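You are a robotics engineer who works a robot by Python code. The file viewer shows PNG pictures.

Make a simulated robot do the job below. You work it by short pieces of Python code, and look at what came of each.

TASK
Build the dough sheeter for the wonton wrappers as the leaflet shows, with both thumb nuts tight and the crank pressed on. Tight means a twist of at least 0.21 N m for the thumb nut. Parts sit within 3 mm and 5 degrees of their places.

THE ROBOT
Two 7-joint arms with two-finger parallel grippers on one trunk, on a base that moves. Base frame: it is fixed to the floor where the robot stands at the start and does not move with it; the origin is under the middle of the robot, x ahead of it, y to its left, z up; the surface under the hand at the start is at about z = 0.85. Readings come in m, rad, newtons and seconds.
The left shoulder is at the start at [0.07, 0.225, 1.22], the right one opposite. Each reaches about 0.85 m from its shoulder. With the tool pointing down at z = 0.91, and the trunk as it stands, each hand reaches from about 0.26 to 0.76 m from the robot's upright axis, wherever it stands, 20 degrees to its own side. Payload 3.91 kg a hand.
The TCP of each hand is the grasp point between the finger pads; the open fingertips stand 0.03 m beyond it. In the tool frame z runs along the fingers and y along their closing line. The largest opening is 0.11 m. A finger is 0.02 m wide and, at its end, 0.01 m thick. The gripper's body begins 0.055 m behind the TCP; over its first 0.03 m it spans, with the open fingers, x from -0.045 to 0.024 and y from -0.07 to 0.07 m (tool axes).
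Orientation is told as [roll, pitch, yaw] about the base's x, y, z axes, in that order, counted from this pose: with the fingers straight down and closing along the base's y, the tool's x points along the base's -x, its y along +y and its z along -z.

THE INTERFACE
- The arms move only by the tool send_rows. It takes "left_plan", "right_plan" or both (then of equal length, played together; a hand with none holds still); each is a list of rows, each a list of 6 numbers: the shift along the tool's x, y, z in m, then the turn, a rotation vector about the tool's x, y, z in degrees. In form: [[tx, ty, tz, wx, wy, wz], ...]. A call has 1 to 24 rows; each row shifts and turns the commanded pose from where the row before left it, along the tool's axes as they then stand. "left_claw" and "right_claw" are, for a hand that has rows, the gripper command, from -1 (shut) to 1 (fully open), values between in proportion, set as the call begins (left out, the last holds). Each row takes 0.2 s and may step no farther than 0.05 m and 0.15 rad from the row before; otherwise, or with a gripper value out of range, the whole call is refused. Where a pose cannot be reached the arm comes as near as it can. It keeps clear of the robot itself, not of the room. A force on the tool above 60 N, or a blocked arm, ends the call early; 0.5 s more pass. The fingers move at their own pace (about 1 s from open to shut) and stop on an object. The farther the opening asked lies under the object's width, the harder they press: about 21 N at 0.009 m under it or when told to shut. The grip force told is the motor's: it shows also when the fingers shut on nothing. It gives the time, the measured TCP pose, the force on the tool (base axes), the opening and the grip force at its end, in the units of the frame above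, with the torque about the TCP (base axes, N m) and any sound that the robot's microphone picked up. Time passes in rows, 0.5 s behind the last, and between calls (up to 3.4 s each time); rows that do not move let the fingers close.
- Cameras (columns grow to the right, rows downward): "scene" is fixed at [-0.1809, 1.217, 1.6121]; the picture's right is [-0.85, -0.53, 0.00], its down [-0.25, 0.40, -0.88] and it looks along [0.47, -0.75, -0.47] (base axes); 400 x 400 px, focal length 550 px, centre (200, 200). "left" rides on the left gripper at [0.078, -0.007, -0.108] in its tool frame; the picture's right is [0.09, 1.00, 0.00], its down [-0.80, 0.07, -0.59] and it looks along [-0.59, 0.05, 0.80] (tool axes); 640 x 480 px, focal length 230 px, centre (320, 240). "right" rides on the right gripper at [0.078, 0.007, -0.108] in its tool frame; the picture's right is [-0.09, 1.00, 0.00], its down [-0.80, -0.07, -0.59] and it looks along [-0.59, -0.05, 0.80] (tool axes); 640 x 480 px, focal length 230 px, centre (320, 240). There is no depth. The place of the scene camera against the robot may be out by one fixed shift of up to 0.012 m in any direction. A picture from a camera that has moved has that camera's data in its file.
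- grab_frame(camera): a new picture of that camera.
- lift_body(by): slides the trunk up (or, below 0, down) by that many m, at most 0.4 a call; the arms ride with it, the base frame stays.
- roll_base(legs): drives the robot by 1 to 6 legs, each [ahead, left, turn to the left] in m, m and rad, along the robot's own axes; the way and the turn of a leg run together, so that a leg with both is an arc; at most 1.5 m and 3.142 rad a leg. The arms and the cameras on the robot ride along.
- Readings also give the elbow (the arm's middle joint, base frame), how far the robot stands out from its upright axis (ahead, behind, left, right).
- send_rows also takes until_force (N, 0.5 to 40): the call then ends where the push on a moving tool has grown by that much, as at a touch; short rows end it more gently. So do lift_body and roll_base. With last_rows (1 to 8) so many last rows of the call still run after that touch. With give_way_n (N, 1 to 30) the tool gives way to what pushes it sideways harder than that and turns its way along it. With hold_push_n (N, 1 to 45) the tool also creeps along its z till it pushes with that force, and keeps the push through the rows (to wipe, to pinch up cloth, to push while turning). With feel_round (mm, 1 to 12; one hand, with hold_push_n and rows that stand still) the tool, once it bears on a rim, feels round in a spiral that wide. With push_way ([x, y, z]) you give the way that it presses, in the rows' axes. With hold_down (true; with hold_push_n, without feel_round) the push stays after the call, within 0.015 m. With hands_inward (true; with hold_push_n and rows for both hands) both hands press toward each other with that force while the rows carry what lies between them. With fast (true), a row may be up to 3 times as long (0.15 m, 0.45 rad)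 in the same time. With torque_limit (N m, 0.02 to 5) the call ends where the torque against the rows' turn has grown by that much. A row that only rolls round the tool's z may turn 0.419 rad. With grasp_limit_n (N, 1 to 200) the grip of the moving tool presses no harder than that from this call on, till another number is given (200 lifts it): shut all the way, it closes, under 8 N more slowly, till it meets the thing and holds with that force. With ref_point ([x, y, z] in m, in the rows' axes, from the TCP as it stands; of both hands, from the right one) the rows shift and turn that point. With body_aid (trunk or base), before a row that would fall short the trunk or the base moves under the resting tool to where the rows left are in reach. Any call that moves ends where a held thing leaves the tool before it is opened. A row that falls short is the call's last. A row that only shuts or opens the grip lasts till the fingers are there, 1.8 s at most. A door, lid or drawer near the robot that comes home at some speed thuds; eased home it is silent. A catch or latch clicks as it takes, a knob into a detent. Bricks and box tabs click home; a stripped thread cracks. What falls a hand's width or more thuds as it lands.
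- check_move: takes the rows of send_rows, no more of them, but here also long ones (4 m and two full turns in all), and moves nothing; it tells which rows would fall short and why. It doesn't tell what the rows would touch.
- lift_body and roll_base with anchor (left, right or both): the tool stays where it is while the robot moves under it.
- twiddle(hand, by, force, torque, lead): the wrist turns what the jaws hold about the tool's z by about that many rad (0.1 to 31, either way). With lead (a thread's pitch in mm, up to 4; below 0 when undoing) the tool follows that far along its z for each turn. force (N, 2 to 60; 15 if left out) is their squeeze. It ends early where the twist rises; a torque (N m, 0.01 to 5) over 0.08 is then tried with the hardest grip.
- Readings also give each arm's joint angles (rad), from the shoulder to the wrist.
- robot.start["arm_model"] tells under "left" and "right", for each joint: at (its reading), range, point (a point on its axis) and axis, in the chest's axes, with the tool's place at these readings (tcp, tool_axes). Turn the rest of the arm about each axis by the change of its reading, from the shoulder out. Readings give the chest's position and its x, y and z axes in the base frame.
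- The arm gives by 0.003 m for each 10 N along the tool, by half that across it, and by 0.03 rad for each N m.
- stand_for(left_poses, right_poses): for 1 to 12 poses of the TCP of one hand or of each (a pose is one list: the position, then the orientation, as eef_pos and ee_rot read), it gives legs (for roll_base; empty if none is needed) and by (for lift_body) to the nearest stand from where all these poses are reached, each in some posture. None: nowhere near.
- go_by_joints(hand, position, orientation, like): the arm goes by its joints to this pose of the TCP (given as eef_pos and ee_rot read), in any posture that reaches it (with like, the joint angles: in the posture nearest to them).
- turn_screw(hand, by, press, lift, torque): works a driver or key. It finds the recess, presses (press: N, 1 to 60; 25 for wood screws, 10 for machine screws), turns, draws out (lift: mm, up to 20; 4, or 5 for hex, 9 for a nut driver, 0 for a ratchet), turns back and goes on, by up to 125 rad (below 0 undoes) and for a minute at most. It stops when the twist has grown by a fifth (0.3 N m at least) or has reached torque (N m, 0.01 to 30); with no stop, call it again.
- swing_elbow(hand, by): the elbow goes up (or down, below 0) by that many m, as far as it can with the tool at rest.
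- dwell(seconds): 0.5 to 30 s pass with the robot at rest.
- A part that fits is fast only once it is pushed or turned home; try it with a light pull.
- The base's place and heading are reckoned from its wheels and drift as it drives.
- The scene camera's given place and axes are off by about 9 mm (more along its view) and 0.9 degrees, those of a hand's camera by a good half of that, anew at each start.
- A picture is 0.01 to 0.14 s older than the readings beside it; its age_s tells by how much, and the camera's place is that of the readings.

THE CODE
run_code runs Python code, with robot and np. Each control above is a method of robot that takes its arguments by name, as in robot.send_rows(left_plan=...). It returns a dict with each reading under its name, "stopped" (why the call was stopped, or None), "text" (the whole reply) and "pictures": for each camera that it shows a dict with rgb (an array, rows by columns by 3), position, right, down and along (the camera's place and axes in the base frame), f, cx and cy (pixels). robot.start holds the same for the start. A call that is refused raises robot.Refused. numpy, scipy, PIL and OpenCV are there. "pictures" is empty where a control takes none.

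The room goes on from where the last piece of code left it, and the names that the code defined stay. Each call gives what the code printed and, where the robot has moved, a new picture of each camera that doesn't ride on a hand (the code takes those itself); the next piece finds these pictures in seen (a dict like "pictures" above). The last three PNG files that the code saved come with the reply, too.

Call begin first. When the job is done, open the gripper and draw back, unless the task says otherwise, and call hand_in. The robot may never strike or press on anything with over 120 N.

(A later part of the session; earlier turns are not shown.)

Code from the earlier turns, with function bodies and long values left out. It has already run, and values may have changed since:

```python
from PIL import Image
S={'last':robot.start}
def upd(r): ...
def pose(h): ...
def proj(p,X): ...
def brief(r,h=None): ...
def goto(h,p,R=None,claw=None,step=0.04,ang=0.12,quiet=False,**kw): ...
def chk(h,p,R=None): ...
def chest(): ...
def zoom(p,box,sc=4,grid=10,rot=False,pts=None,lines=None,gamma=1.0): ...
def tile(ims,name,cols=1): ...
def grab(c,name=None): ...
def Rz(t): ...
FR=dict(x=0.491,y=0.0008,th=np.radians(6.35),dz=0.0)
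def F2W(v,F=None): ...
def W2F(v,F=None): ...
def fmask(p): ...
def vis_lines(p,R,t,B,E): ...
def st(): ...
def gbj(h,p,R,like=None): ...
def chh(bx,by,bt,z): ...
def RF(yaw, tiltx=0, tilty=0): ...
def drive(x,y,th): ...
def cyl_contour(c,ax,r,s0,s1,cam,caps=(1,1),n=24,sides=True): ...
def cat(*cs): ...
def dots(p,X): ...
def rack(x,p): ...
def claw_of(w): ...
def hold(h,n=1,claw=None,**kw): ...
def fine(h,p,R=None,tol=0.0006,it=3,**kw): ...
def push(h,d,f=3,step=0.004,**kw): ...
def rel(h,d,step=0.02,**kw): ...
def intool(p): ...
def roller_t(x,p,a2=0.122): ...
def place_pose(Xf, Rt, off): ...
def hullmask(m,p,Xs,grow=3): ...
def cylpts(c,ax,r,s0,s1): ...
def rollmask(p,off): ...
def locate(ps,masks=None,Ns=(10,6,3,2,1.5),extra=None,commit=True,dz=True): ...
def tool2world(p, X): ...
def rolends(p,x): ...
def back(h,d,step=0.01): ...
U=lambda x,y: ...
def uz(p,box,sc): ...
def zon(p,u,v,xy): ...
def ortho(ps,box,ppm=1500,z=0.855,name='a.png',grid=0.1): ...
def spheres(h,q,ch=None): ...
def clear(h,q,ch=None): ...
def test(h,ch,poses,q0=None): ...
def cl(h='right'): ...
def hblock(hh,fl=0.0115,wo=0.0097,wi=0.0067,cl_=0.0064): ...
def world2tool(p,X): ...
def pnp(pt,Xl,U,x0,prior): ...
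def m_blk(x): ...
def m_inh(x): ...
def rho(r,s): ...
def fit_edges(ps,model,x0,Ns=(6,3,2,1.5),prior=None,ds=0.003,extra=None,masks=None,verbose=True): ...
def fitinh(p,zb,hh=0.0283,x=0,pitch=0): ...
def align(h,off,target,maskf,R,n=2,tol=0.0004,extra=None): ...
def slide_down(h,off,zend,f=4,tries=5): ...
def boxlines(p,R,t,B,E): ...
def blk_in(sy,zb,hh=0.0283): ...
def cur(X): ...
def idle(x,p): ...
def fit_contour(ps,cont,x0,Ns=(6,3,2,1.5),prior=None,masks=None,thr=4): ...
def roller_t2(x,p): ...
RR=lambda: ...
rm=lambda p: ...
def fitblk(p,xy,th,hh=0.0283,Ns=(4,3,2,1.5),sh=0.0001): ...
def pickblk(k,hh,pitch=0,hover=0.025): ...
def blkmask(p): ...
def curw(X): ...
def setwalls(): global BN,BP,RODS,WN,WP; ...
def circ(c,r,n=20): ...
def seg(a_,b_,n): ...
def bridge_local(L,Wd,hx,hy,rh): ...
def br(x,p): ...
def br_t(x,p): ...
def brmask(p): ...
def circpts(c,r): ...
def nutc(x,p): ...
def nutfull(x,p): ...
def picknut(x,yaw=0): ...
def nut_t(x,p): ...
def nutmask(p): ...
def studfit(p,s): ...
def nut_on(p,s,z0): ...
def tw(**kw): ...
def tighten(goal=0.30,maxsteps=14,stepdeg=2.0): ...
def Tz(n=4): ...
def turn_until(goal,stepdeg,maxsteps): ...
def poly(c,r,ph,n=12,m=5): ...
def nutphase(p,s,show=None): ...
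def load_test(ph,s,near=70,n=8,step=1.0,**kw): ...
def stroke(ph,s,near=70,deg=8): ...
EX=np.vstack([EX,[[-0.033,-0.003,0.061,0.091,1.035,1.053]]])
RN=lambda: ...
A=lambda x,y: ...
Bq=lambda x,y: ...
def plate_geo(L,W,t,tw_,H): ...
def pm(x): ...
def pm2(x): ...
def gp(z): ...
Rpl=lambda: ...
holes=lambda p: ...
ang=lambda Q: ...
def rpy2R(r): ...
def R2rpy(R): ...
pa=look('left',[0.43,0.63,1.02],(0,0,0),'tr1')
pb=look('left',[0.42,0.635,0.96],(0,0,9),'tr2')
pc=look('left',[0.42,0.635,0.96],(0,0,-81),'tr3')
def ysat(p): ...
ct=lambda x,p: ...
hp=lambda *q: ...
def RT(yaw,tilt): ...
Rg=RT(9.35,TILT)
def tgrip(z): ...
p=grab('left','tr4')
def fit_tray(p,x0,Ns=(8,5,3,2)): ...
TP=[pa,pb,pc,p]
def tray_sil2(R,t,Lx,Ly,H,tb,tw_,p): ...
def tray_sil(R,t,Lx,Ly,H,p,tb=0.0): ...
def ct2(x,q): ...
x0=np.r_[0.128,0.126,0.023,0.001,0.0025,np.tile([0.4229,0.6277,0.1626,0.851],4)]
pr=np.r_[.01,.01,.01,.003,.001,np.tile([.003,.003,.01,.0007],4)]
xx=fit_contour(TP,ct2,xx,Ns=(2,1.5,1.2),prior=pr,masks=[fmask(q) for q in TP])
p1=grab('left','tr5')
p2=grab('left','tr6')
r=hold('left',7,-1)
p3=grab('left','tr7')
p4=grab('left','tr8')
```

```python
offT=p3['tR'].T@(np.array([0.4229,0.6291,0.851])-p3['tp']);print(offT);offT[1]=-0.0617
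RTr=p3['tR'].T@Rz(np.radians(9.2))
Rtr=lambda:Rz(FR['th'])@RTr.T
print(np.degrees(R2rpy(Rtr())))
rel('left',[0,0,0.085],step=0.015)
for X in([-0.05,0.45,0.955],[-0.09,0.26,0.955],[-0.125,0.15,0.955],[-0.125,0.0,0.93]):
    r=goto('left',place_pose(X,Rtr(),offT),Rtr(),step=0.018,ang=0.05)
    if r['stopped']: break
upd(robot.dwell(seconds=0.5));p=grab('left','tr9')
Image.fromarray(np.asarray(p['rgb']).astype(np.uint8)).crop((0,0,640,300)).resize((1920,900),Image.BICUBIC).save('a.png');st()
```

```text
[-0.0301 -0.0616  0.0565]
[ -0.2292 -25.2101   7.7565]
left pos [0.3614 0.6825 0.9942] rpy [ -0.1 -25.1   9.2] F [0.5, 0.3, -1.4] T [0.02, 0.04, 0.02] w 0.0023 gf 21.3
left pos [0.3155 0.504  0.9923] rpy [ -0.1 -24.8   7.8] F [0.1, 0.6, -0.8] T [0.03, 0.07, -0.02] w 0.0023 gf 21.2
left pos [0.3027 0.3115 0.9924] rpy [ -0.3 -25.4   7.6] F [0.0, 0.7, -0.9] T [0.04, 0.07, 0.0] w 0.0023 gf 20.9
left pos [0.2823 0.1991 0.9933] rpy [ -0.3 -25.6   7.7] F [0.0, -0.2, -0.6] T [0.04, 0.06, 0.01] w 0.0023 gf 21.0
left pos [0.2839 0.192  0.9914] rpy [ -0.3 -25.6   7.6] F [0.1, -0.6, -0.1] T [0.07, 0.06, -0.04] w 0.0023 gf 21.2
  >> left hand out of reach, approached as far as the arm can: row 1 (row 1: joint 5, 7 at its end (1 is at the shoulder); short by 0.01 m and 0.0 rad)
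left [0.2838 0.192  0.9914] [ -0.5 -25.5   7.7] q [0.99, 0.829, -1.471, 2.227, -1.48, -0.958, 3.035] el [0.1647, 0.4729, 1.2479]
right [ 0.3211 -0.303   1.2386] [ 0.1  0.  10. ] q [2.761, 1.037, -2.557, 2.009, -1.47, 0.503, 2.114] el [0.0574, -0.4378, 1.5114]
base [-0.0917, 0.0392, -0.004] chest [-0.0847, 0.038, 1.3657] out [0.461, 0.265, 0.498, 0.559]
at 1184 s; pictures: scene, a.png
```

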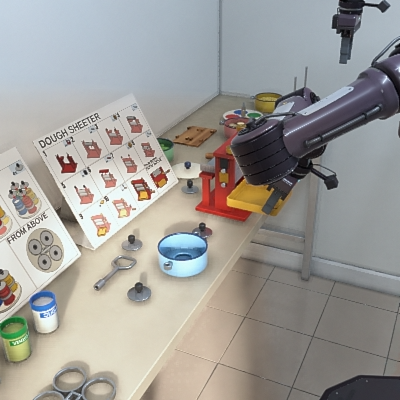

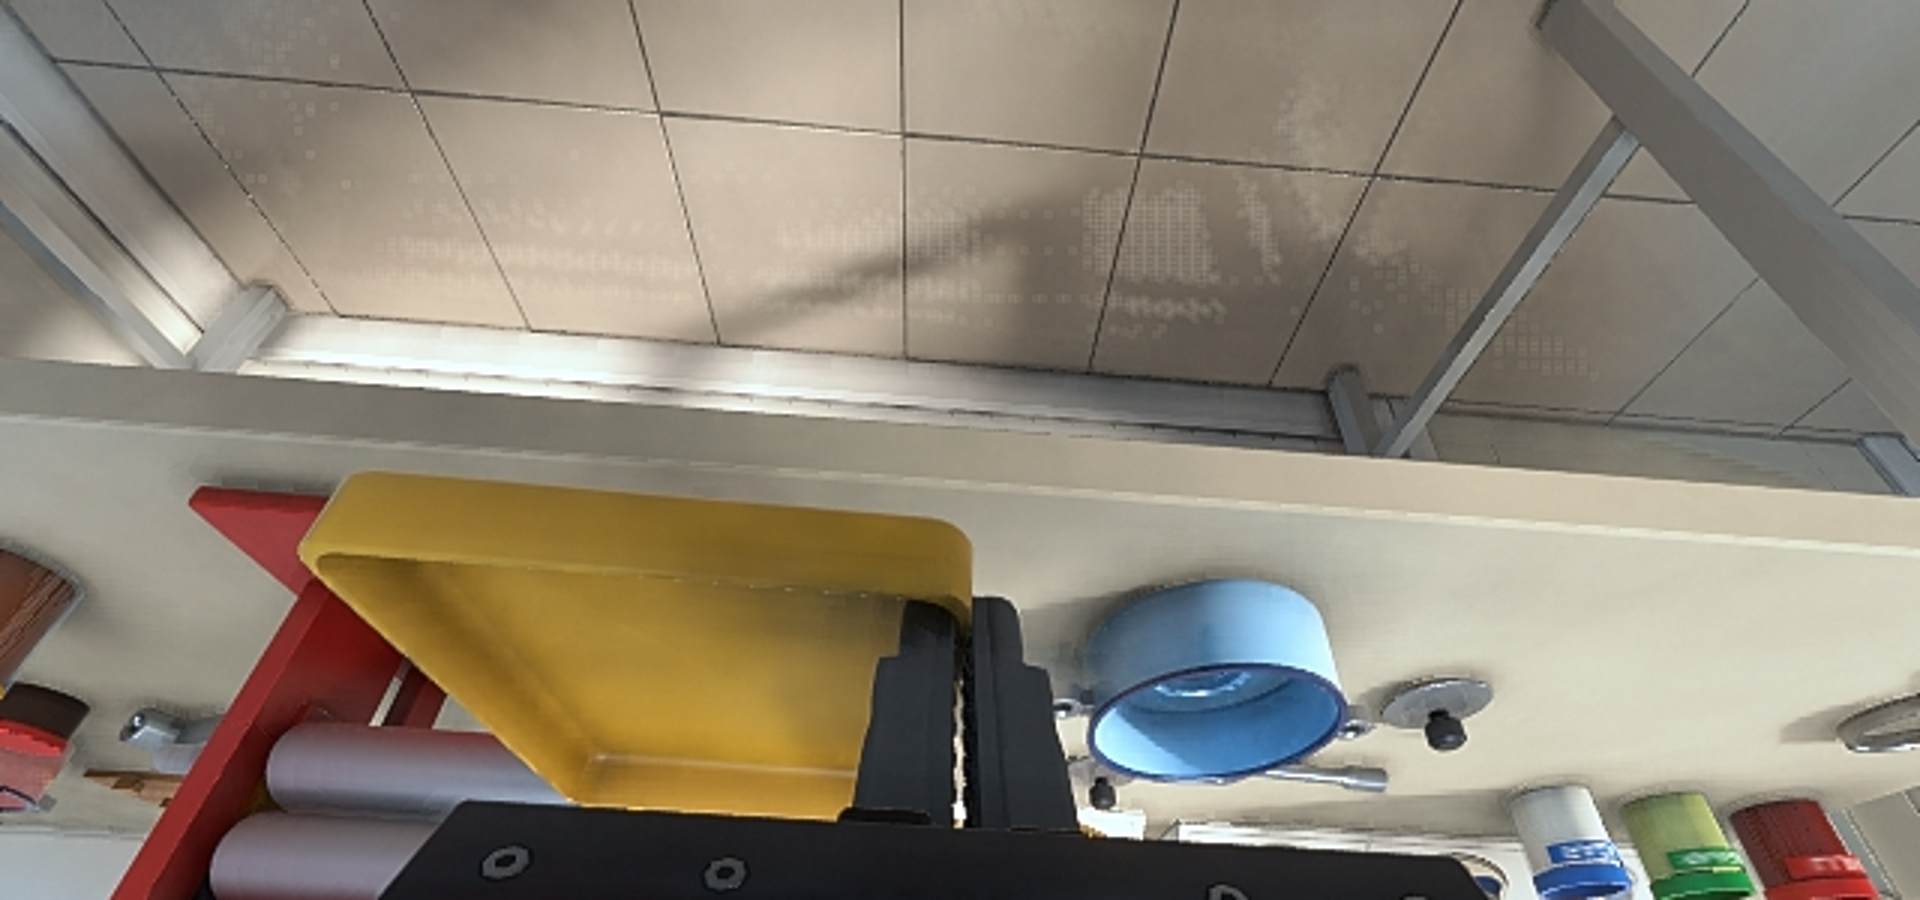

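```python
r=upd(robot.swing_elbow(hand='left',by=-0.07));brief(r,'left');st()
chk('left',place_pose([-0.125,0.0,0.93],Rtr(),offT),Rtr());
```

```text
left pos [0.2838 0.192  0.9914] rpy [ -0.5 -25.5   7.7] F [0.6, 0.6, -0.2] T [0.05, 0.05, 0.0] w 0.0023 gf 20.6
left [0.2838 0.192  0.9914] [ -0.5 -25.5   7.7] q [0.99, 0.829, -1.471, 2.227, -1.48, -0.958, 3.035] el [0.1647, 0.4729, 1.2479]
right [ 0.321  -0.3029  1.2386] [ 0.1  0.  10. ] q [2.761, 1.037, -2.557, 2.009, -1.47, 0.503, 2.114] el [0.0574, -0.4378, 1.5114]
base [-0.0917, 0.0392, -0.004] chest [-0.0847, 0.0381, 1.3657] out [0.461, 0.265, 0.498, 0.559]
left hand would fall short: row 1 (row 1: joint 5, 7 at its end (1 is at the shoulder); short by 0.134 m and 0.017 rad; another posture of the arm reaches the last pose; with body_aid the robot looks for a place from which the rows are in reach)
at 1185 s; pictures: scene
```

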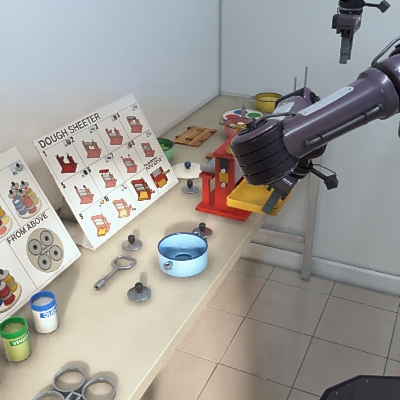

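```python
goto('left',place_pose([-0.10,0.28,0.96],Rtr(),offT),Rtr(),step=0.018,ang=0.05);st()
drive(-0.09,-0.21,0);st()
upd(robot.dwell(seconds=0.5));p=grab('left','tr9')
print(W2F(pose('left')[0]+pose('left')[1]@offT))
for X in([-0.11,0,0.87],[-0.018,0,0.866]): chk('left',place_pose(X,Rtr(),offT),Rtr())
Image.fromarray(np.asarray(p['rgb']).astype(np.uint8)).crop((0,0,640,300)).resize((1920,900),Image.BICUBIC).save('a.png')
```

```text
left pos [0.288  0.3288 0.9979] rpy [ -0.6 -24.9   7.9] F [-0.6, 0.2, -0.3] T [0.02, 0.07, 0.01] w 0.0023 gf 21.4
left [0.288  0.3288 0.9979] [ -0.6 -24.9   7.9] q [0.918, 1.447, -1.449, 2.3, -0.85, -0.721, 2.29] el [0.0273, 0.5577, 1.3352]
right [ 0.3187 -0.302   1.2399] [ 0.1  0.  10. ] q [2.754, 1.038, -2.56, 2.011, -1.463, 0.496, 2.117] el [0.0579, -0.4376, 1.5111]
base [-0.0917, 0.0392, -0.004] chest [-0.0843, 0.0405, 1.3684] out [0.461, 0.265, 0.589, 0.558]
base [-0.084, -0.2042, 0.001] None
left [0.291  0.0817 0.9985] [ -0.5 -24.9   7.8] q [0.918, 1.445, -1.449, 2.299, -0.852, -0.719, 2.292] el [0.0319, 0.3149, 1.3369]
right [ 0.321  -0.5502  1.2387] [ 0.2 -0.2  9.9] q [2.754, 1.038, -2.56, 2.011, -1.463, 0.496, 2.117] el [0.0582, -0.6856, 1.5095]
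base [-0.084, -0.2042, 0.001] chest [-0.0826, -0.2069, 1.3692] out [0.461, 0.265, 0.587, 0.56]
[-0.1329  0.0342  0.9604]
every row is in reach
every row is in reach
at 1191 s; pictures: scene, a.png
```

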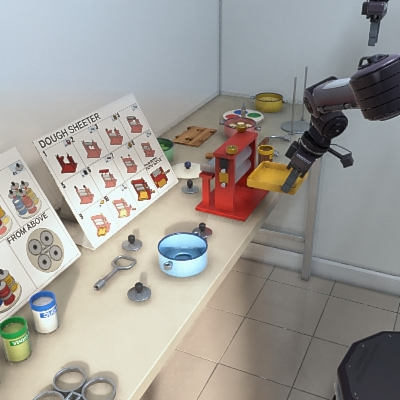

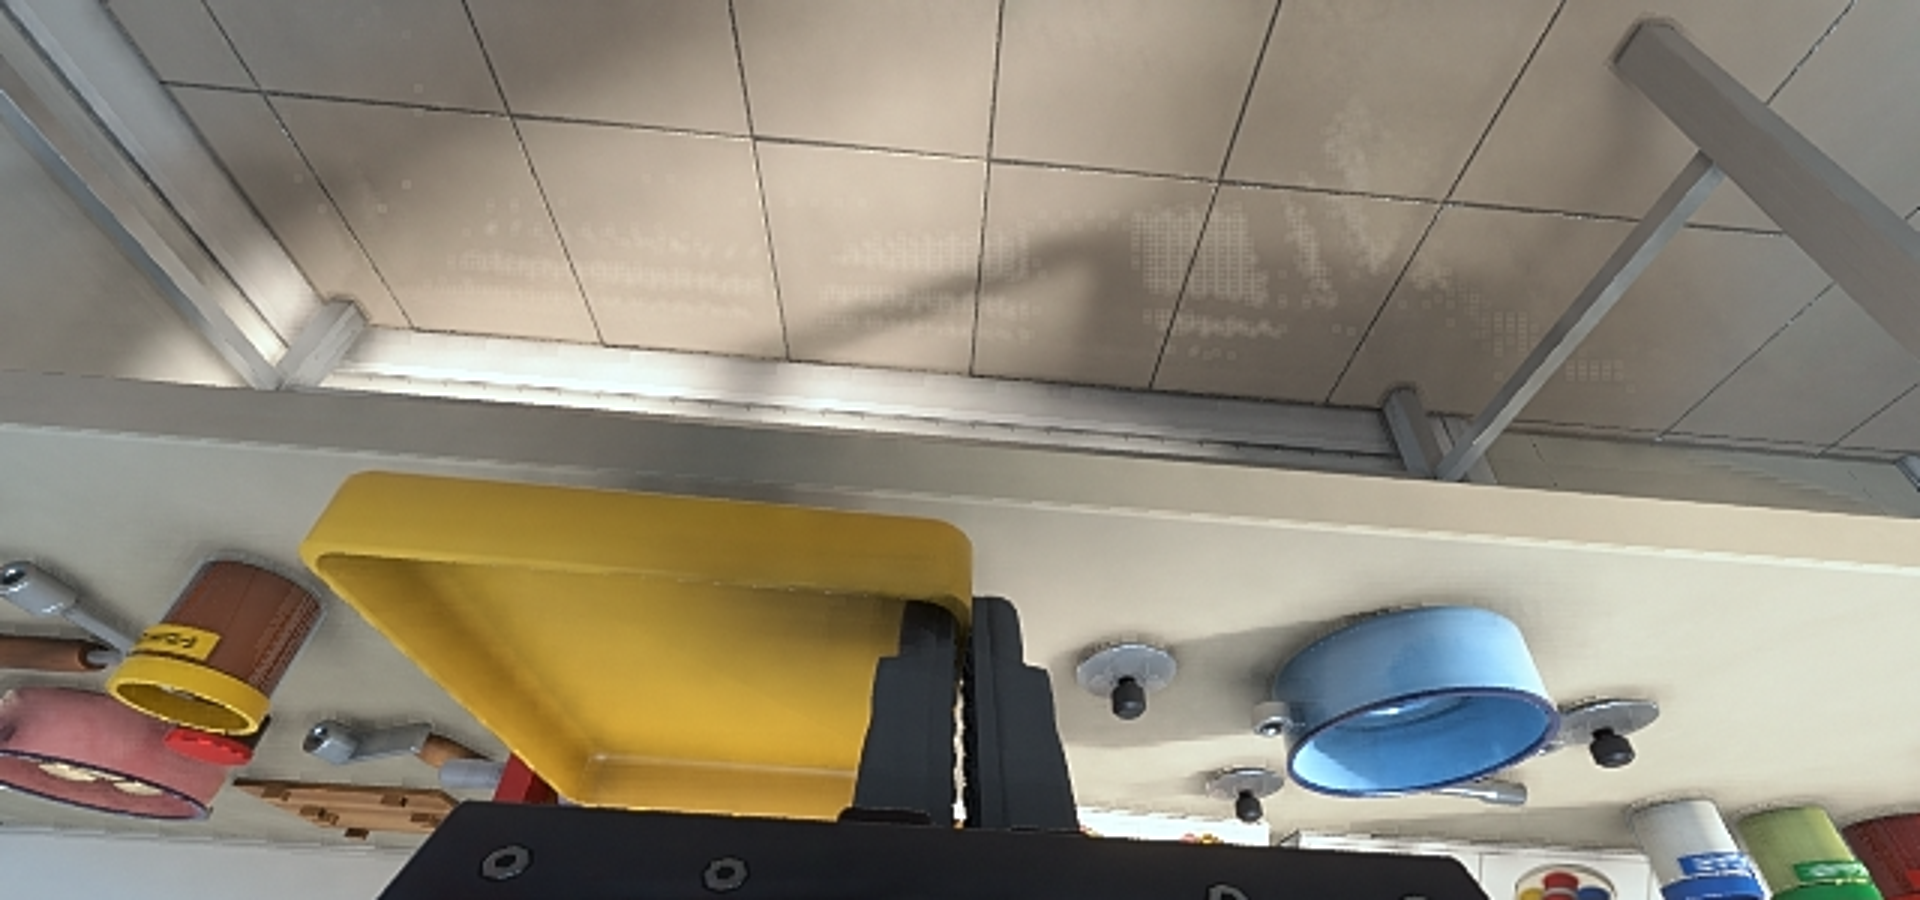

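```python
pr_=F2W([-0.075,-0.15,1.06]);Rr=RF(70)
test('right',chest(),[(pr_,Rr),(F2W([-0.05,-0.1,1.12]),RF(40))],q0=np.array(S['last']['right_joint angles']))
goto('right',[0.38,-0.28,1.16],RF(40),claw=1)
goto('right',pr_,Rr)
upd(robot.dwell(seconds=0.5));p=grab('right','tr10')
def trayhull(g=0.004):
    pA,RA=pose('left');c=pA+RA@offT;R_=RA@RTr
    return np.array([c+R_@[a*(0.065+g),b*(0.063+g),z] for a in(-1,1) for b in(-1,1) for z in(-g,0.024+g)])
def lefthull():
    pA,RA=pose('left');return np.array([pA+RA@[a,b,z] for a,b,z in[(x,y,0.035) for x in(-.015,.015) for y in(-.02,.02)]+[(x,y,z) for x in(-.05,.03) for y in(-.07,.07) for z in(-.055,-.15)]])
EX2=np.vstack([EX,[[0.03,0.082,-0.062,0.062,0.9606,0.983],[0.003,0.033,-0.091,-0.061,1.035,1.053]]])
m=hullmask(hullmask(fmask(p),p,trayhull(0.01)),p,lefthull())
M=locate([p],[m],extra=EX2)
zoom(p,(0,0,640,280),3,lines=vis_lines(p,*M[:2],np.vstack([M[2],EX2]),M[3])).save('a.png')
```

```text
[ 0.431 -0.147  1.06 ] err 0.000 m 0.26 [ 1.77 -0.14 -2.08  1.13 -1.16  0.4   1.52] el [ 0.27 -0.37  1.42] side 0.497(0) back 0.453(36) rod 0.340(48)
    [ 0.449 -0.094  1.12 ] err 0.000 m 0.02 [ 1.89 -0.38 -2.2   0.86 -1.16  0.7   2.03] el [ 0.24 -0.31  1.44] side 0.497(0) back 0.428(36) rod 0.421(42)
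right pos [ 0.3782 -0.2814  1.1584] rpy [ 0.1  0.2 47.4] F [0.3, -0.8, 0.1] T [0.04, 0.0, 0.01] w 0.1099 gf 0.1
right pos [ 0.4293 -0.143   1.0617] rpy [-0.1  0.  77.9] F [-0.8, 0.7, 0.2] T [0.02, 0.0, -0.01] w 0.1099 gf 0.0
fit n 348 med px 0.15
frame [0.4867 0.0134] th 7.19 dz 0.0003 change mm [ 2.   1.5 -0.1] deg -0.55
at 1195 s; pictures: scene, a.png
```

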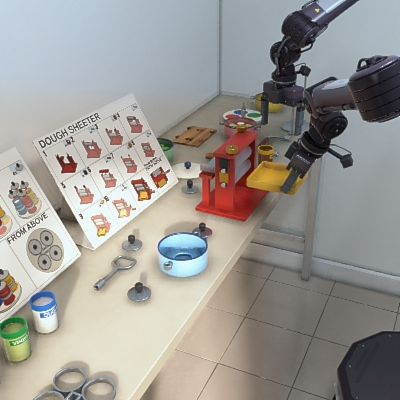

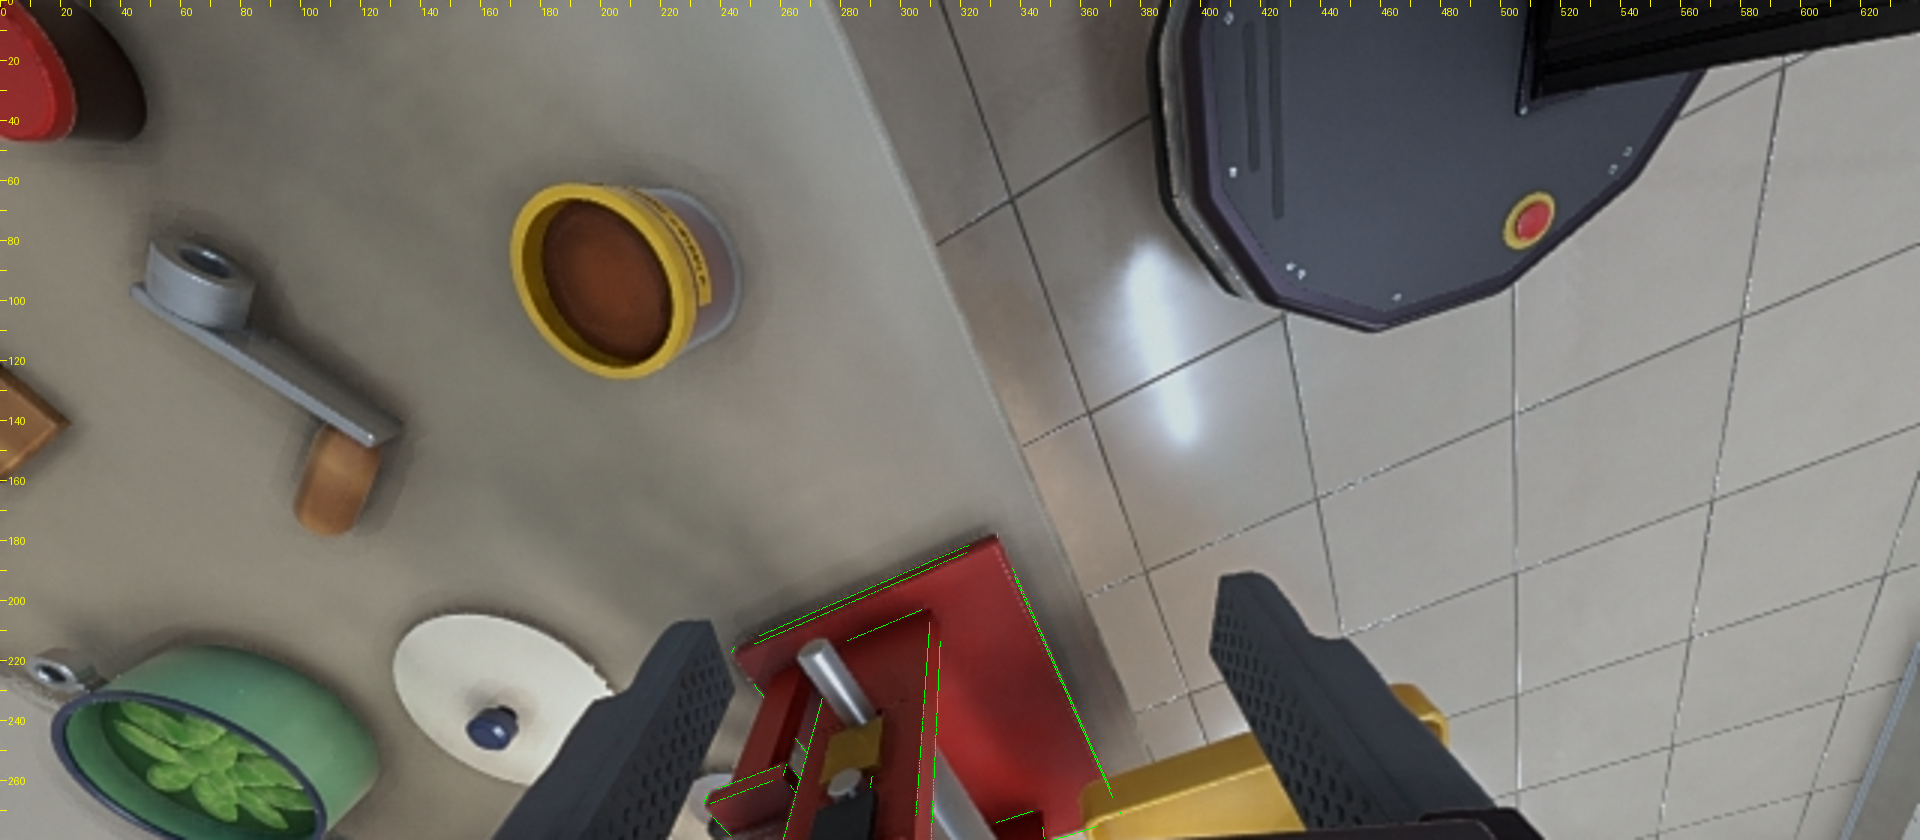

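```python
Rr=Rz(FR['th'])@RT(60,22)
goto('right',F2W([-0.085,-0.125,1.05]),Rr)
r=goto('left',place_pose([-0.14,0.0,0.90],Rtr(),offT),Rtr(),step=0.015)
fine('left',place_pose([-0.125,0.0,0.872],Rtr(),offT),Rtr(),step=0.01)
upd(robot.dwell(seconds=0.5));p=grab('right','tr11');pl=grab('left','tr12')
m=hullmask(hullmask(fmask(p),p,trayhull(0.008)),p,lefthull())
M=locate([p],[m],extra=EX2,Ns=(5,3,2,1.5))
zoom(p,(160,60,520,280),5,lines=vis_lines(p,*M[:2],np.vstack([M[2],EX2]),M[3]),pts=proj(p,trayhull(0))).save('a.png')
zoom(pl,(60,100,420,280),5,lines=vis_lines(pl,*M[:2],np.vstack([M[2],EX2]),M[3])).save('b.png')
```

```text
right pos [ 0.4185 -0.1236  1.0513] rpy [ -0.1 -22.1  67.4] F [0.4, -0.4, 0.1] T [0.0, 0.02, -0.02] w 0.1099 gf 0.2
left pos [0.2918 0.0517 0.939 ] rpy [ -0.2 -25.2   7.4] F [0.9, 0.2, -0.5] T [0.01, 0.06, 0.0] w 0.0023 gf 20.9
left pos [0.3056 0.0522 0.9118] rpy [ -0.1 -24.9   6.9] F [-0.1, 0.1, -0.3] T [0.08, 0.06, 0.01] w 0.0023 gf 20.6
fit n 384 med px 0.18
frame [0.4874 0.0131] th 7.45 dz 0.0014 change mm [ 0.6 -0.3  1.1] deg 0.26
at 1201 s; pictures: scene, a.png, b.png
```

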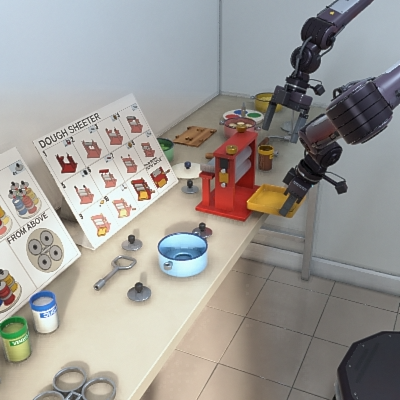

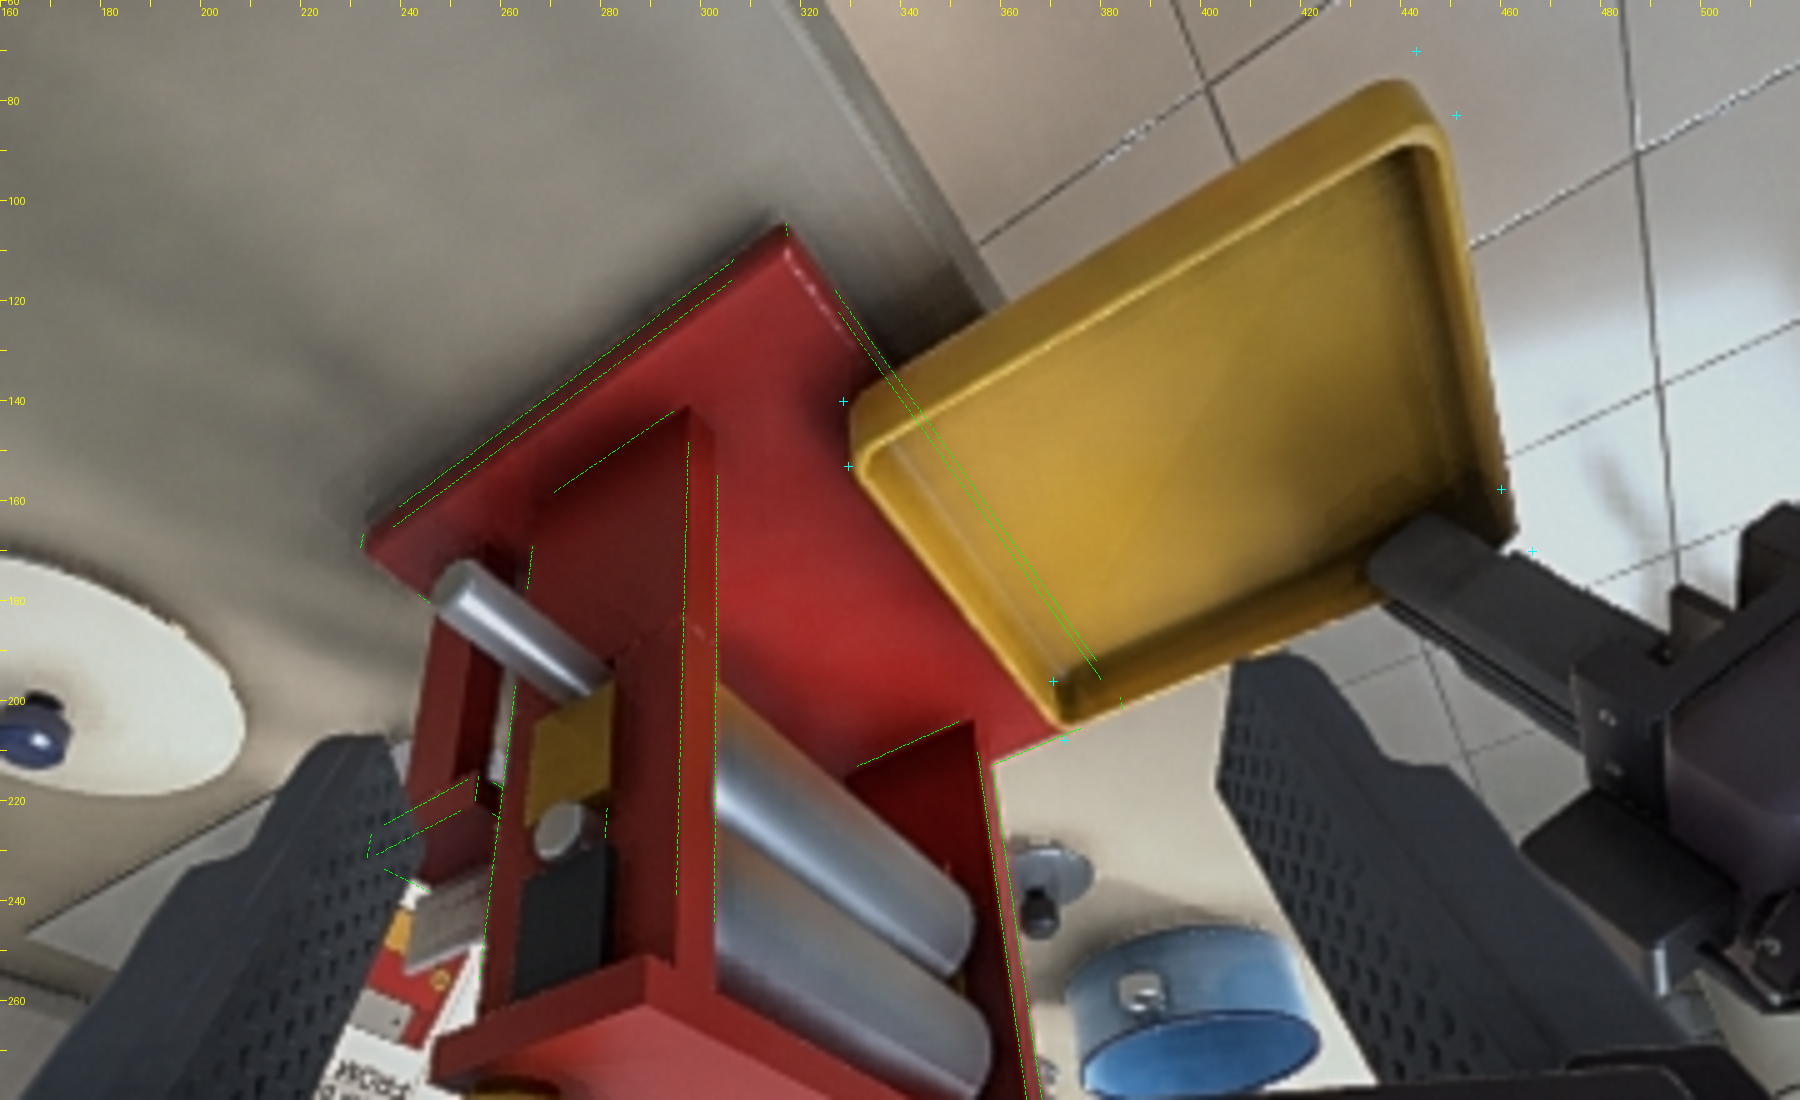

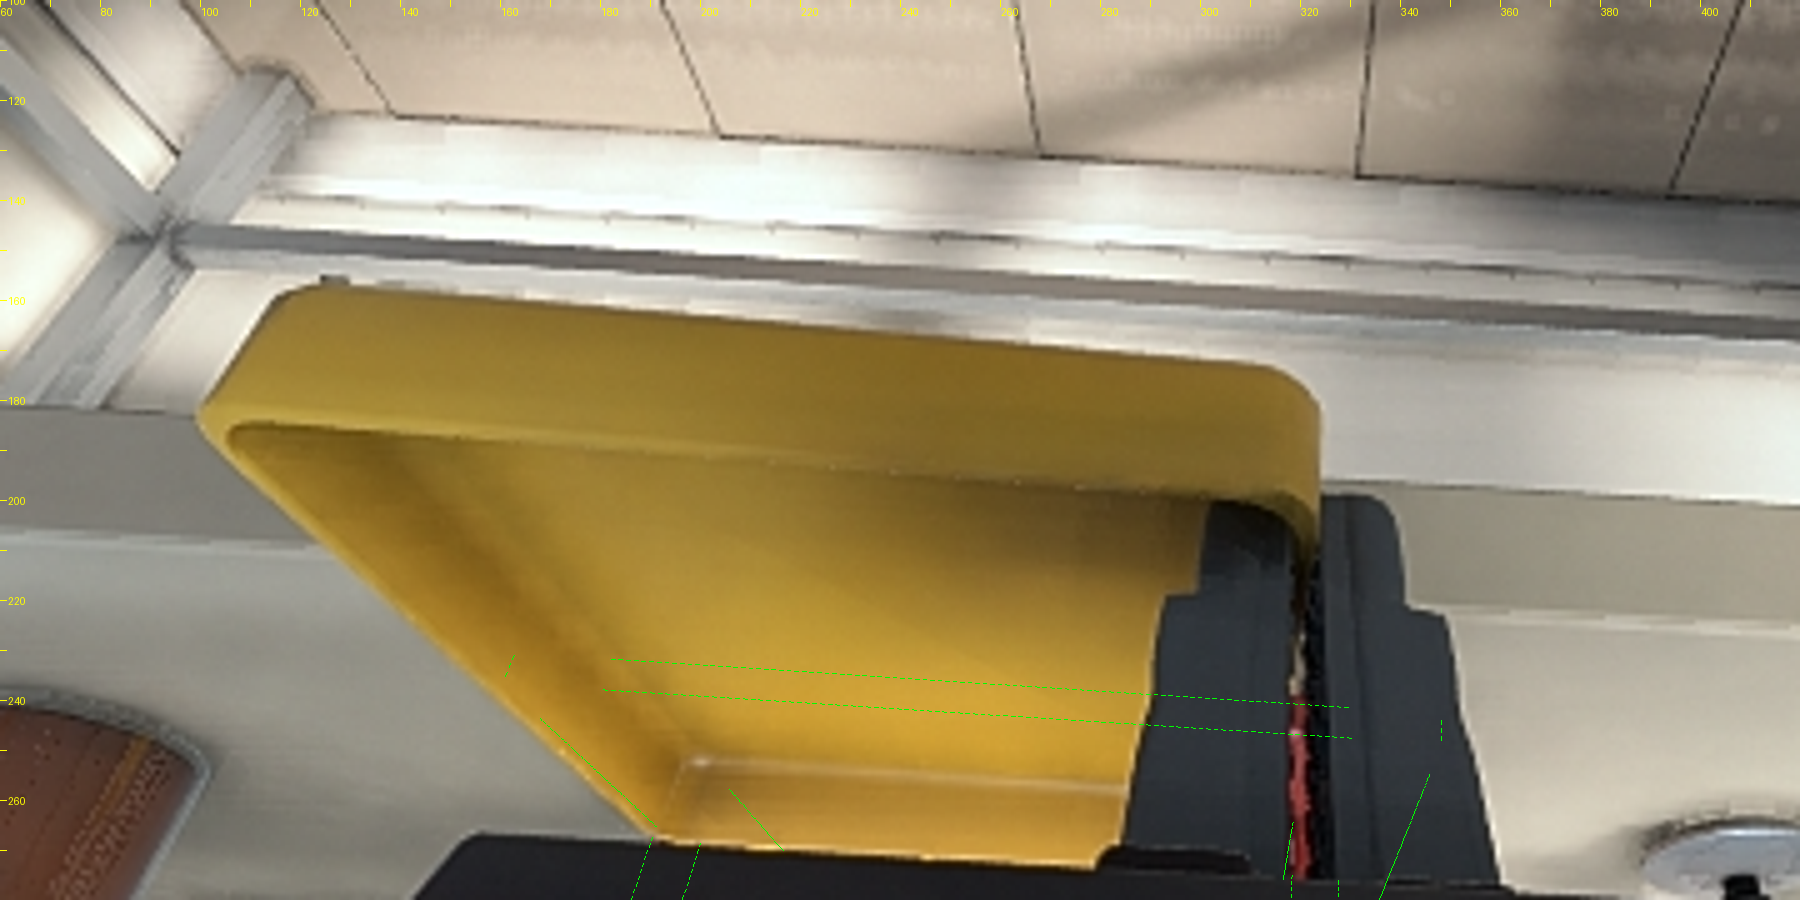

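```python
trc=lambda:W2F(pose('left')[0]+pose('left')[1]@offT)
r=goto('left',place_pose([-0.04,0.0,0.869],Rtr(),offT),Rtr(),step=0.006,until_force=3);print(trc())
if not r['stopped']:
    r=push('left',[0,0,-0.009],f=2,step=0.001);print(trc())
upd(robot.dwell(seconds=0.5));print(S['last']['left_mean force']);p=grab('right','tr13')
zoom(p,(200,80,480,270),6,pts=proj(p,trayhull(0)),gamma=0.8).save('a.png')
```

```text
left pos [0.3883 0.0612 0.9083] rpy [ -0.2 -25.    7.8] F [-0.3, -1.2, -0.9] T [0.06, 0.02, 0.0] w 0.0023 gf 21.0
[-0.0406 -0.001   0.8686]
left pos [0.3889 0.0639 0.9028] rpy [ -0.2 -25.3   7.8] F [-0.1, 1.0, -0.6] T [0.03, -0.05, 0.01] w 0.0023 gf 21.5
STOPPED: stopped in row 8 (left hand): the force on the tool changed by as much as was asked; the commanded pose now lies on the row's line, as far along as the tool got
[-0.0394  0.0016  0.8634]
[0.15, 0.62, 0.21]
at 1207 s; pictures: scene, a.png
```

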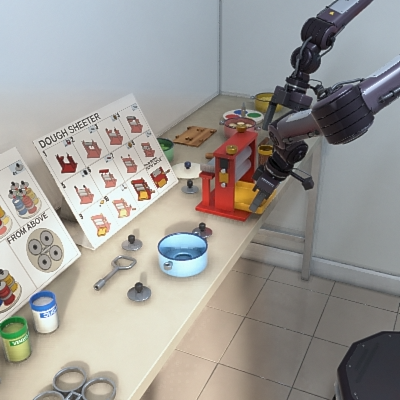

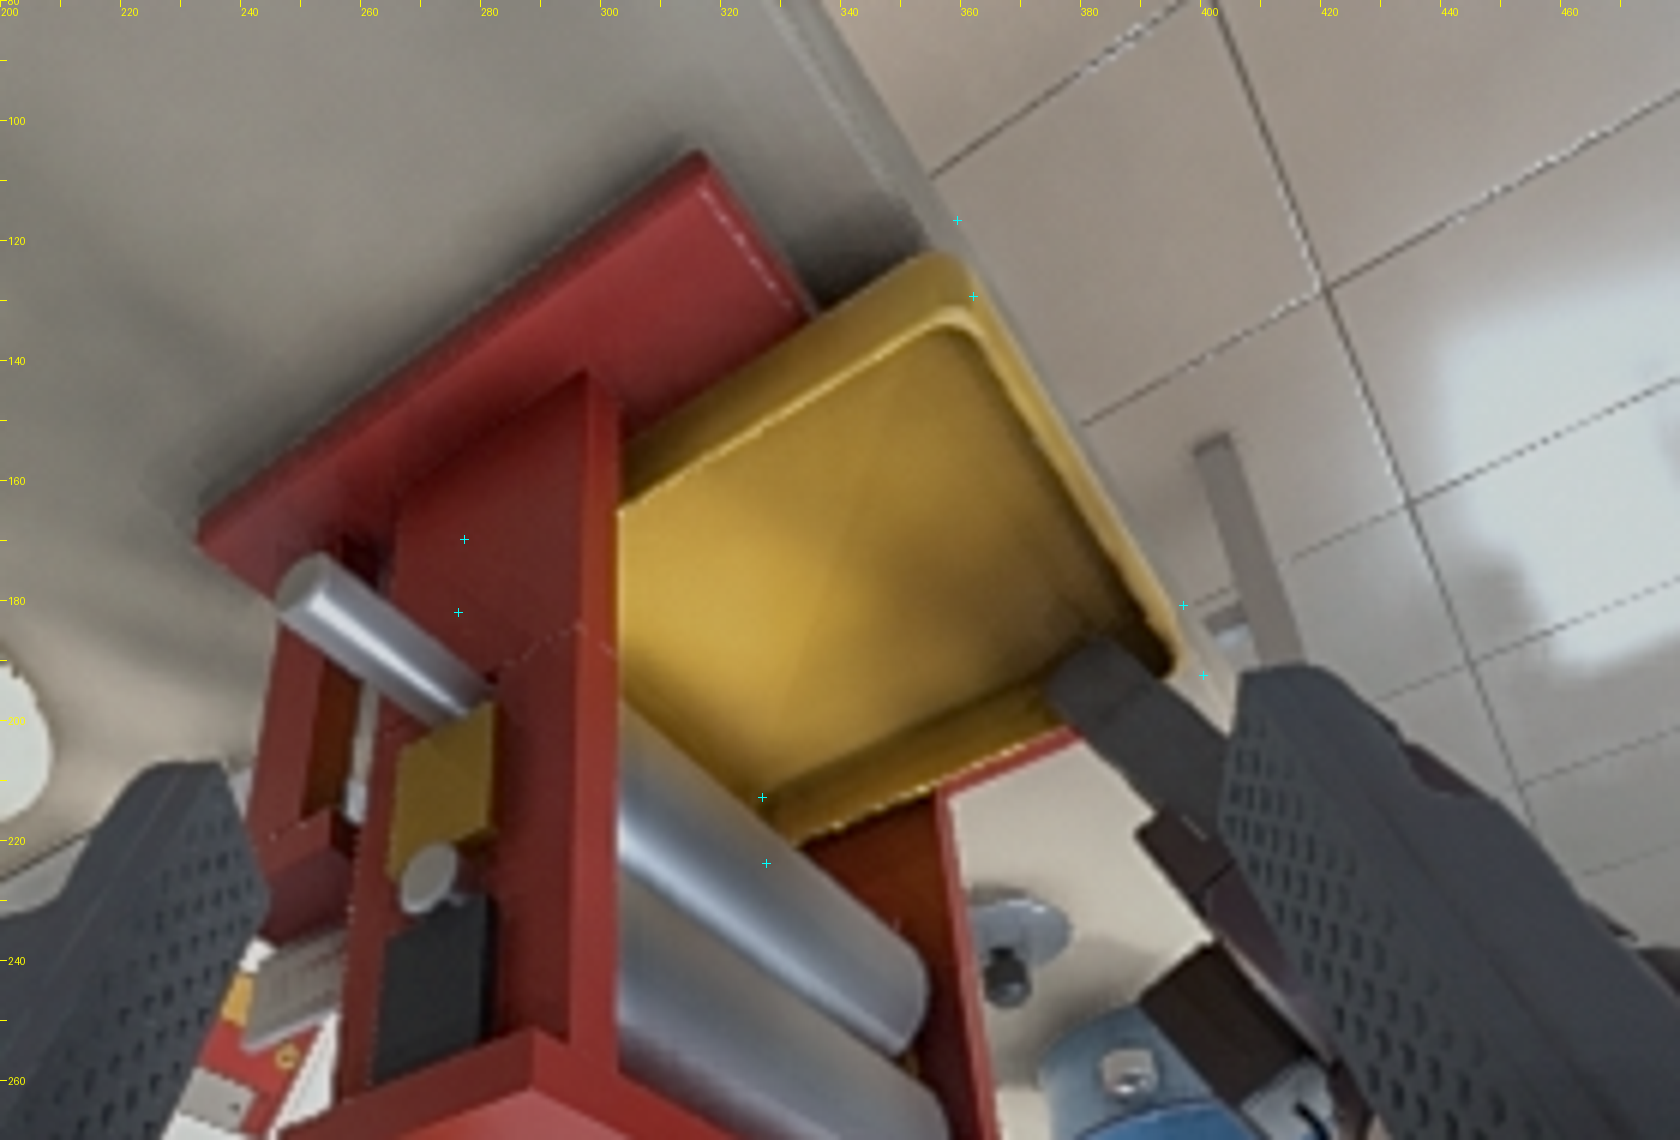

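```python
fine('left',place_pose([-0.036,0.0,0.865],Rtr(),offT),Rtr(),tol=0.0005);print(trc())
r=push('left',Rz(FR['th'])@[0.026,0,0],f=3,step=0.002)
upd(robot.dwell(seconds=0.5));print(trc(),S['last']['left_mean force']);p=grab('right','tr14')
zoom(p,(200,80,480,270),6,pts=proj(p,trayhull(0)),gamma=0.8).save('a.png')
```

```text
left pos [0.3935 0.0631 0.9048] rpy [ -0.3 -25.2   7.4] F [-0.8, -0.4, -1.3] T [0.07, 0.04, 0.0] w 0.0023 gf 21.3
[-0.0355 -0.0003  0.8653]
left pos [0.4086 0.0646 0.9036] rpy [ -0.3 -25.2   7.4] F [-1.2, -0.5, -0.1] T [0.05, 0.08, -0.06] w 0.0023 gf 20.9
STOPPED: stopped in row 11 (left hand): the force on the tool changed by as much as was asked; the commanded pose now lies on the row's line, as far along as the tool got
[-0.0203 -0.0007  0.8641] [-1.05, -0.02, -0.98]
at 1212 s; pictures: scene, a.png
```

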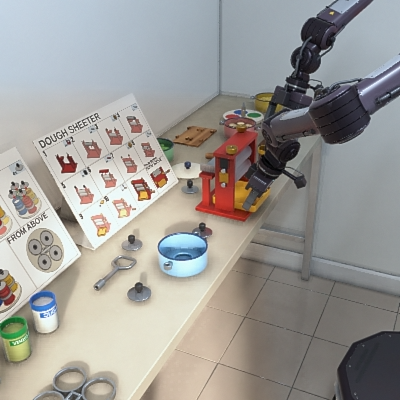

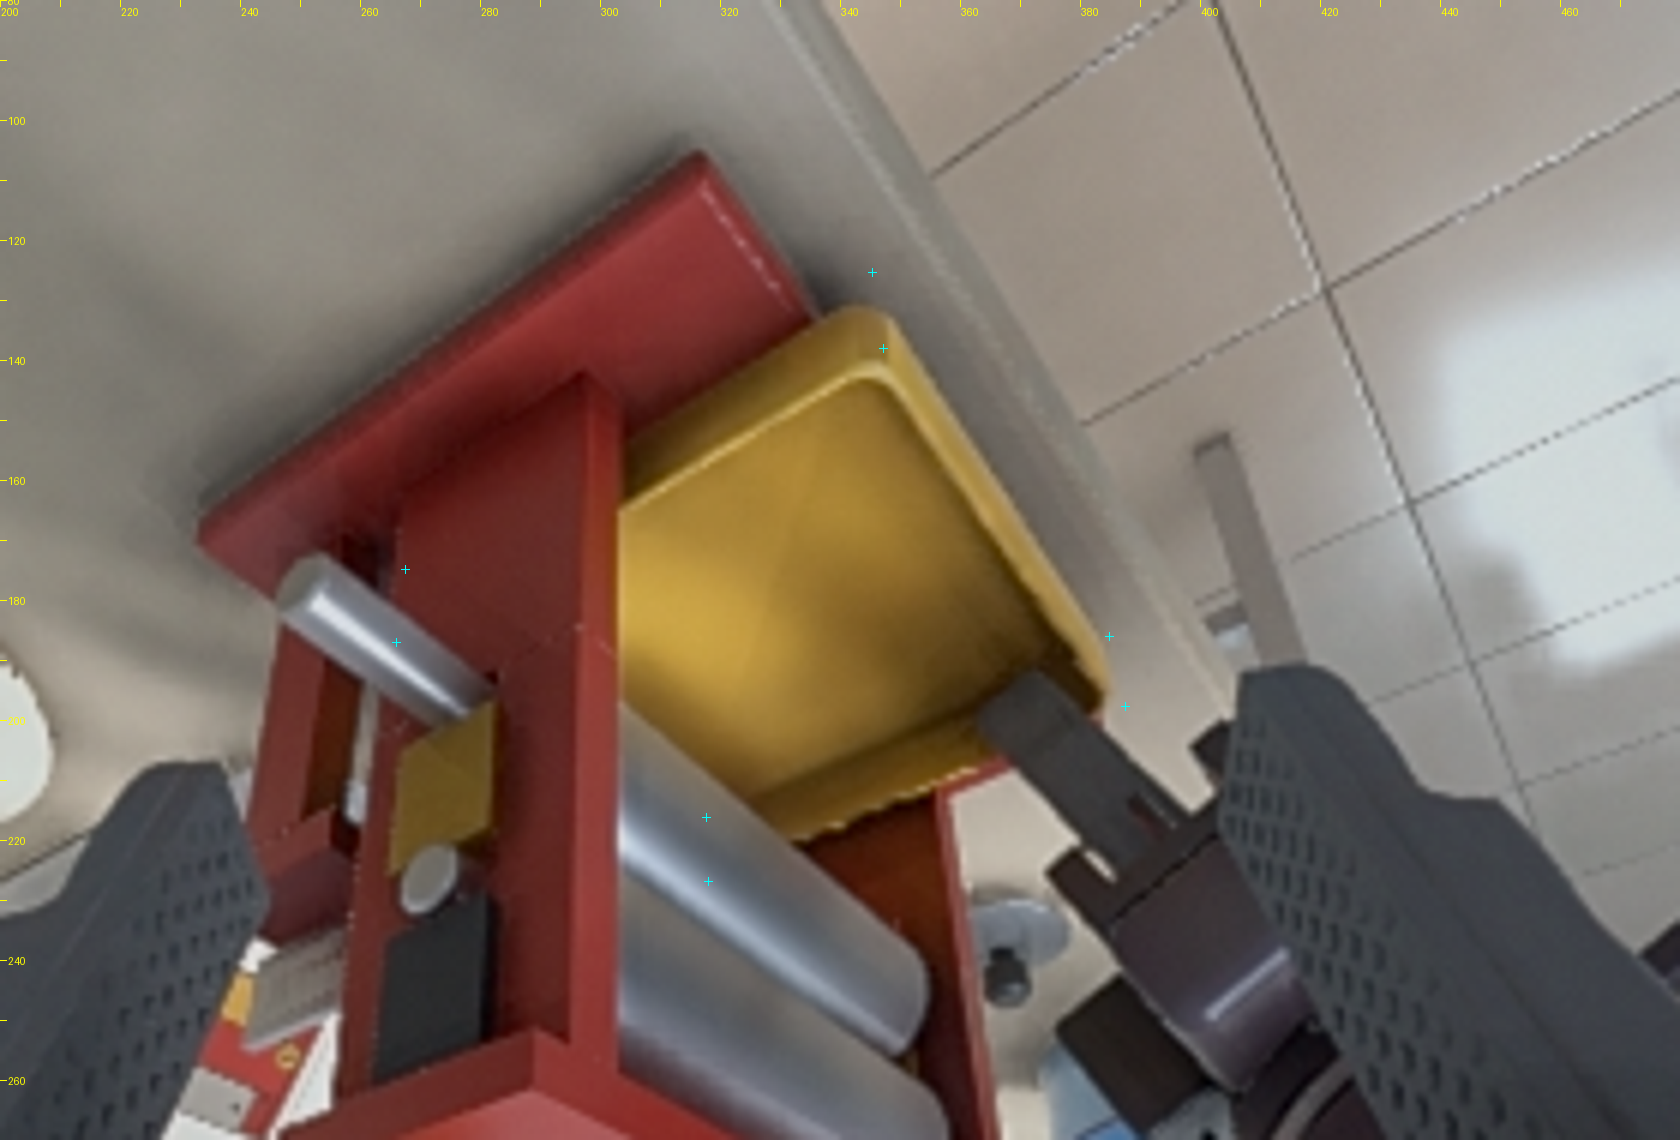

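```python
r=push('left',[0,0,-0.002],f=1.5,step=0.001)
r=hold('left',4,claw_of(0.012));brief(r,'left')
r=push('left',[-0.006,0,0.03],f=3,step=0.004)
goto('right',[0.38,-0.30,1.18],RF(40))
goto('left',F2W([-0.12,0.06,1.0]),RT(7.4,20),claw=1)
goto('left',F2W([-0.115,0.0,1.0]),RT(7.4,10))
upd(robot.dwell(seconds=0.5));p=grab('left','tr15')
zoom(p,(160,80,480,280),6,gamma=0.8).save('a.png')
```

```text
left pos [0.4086 0.0645 0.9031] rpy [ -0.3 -25.3   7.4] F [-1.3, -0.9, 0.1] T [0.07, 0.03, -0.08] w 0.0023 gf 21.0
STOPPED: stopped in row 3 (left hand): the force on the tool changed by as much as was asked; the commanded pose now lies on the row's line, as far along as the tool got
left pos [0.409  0.0644 0.9031] rpy [ -0.5 -25.2   7.4] F [0.4, 0.5, -0.3] T [-0.01, 0.0, 0.01] w 0.0123 gf 0.1
left pos [0.4019 0.0649 0.9326] rpy [ -0.3 -25.1   7.3] F [-0.5, -0.3, 0.5] T [-0.03, -0.01, 0.03] w 0.0123 gf 0.1
right pos [ 0.3814 -0.2988  1.1809] rpy [-0.1 -0.1 47.4] F [0.5, 0.0, 0.7] T [0.01, -0.02, 0.0] w 0.1099 gf 0.1
left pos [0.3601 0.0563 1.002 ] rpy [  0.1 -20.1   7.6] F [-0.3, 0.2, -0.4] T [-0.01, -0.01, -0.02] w 0.11 gf 0.1
left pos [ 0.3745 -0.0019  1.0012] rpy [-0.1 -9.7  7.2] F [0.4, 0.2, 0.8] T [-0.02, 0.02, 0.01] w 0.11 gf 0.0
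at 1222 s; pictures: scene, a.png
```

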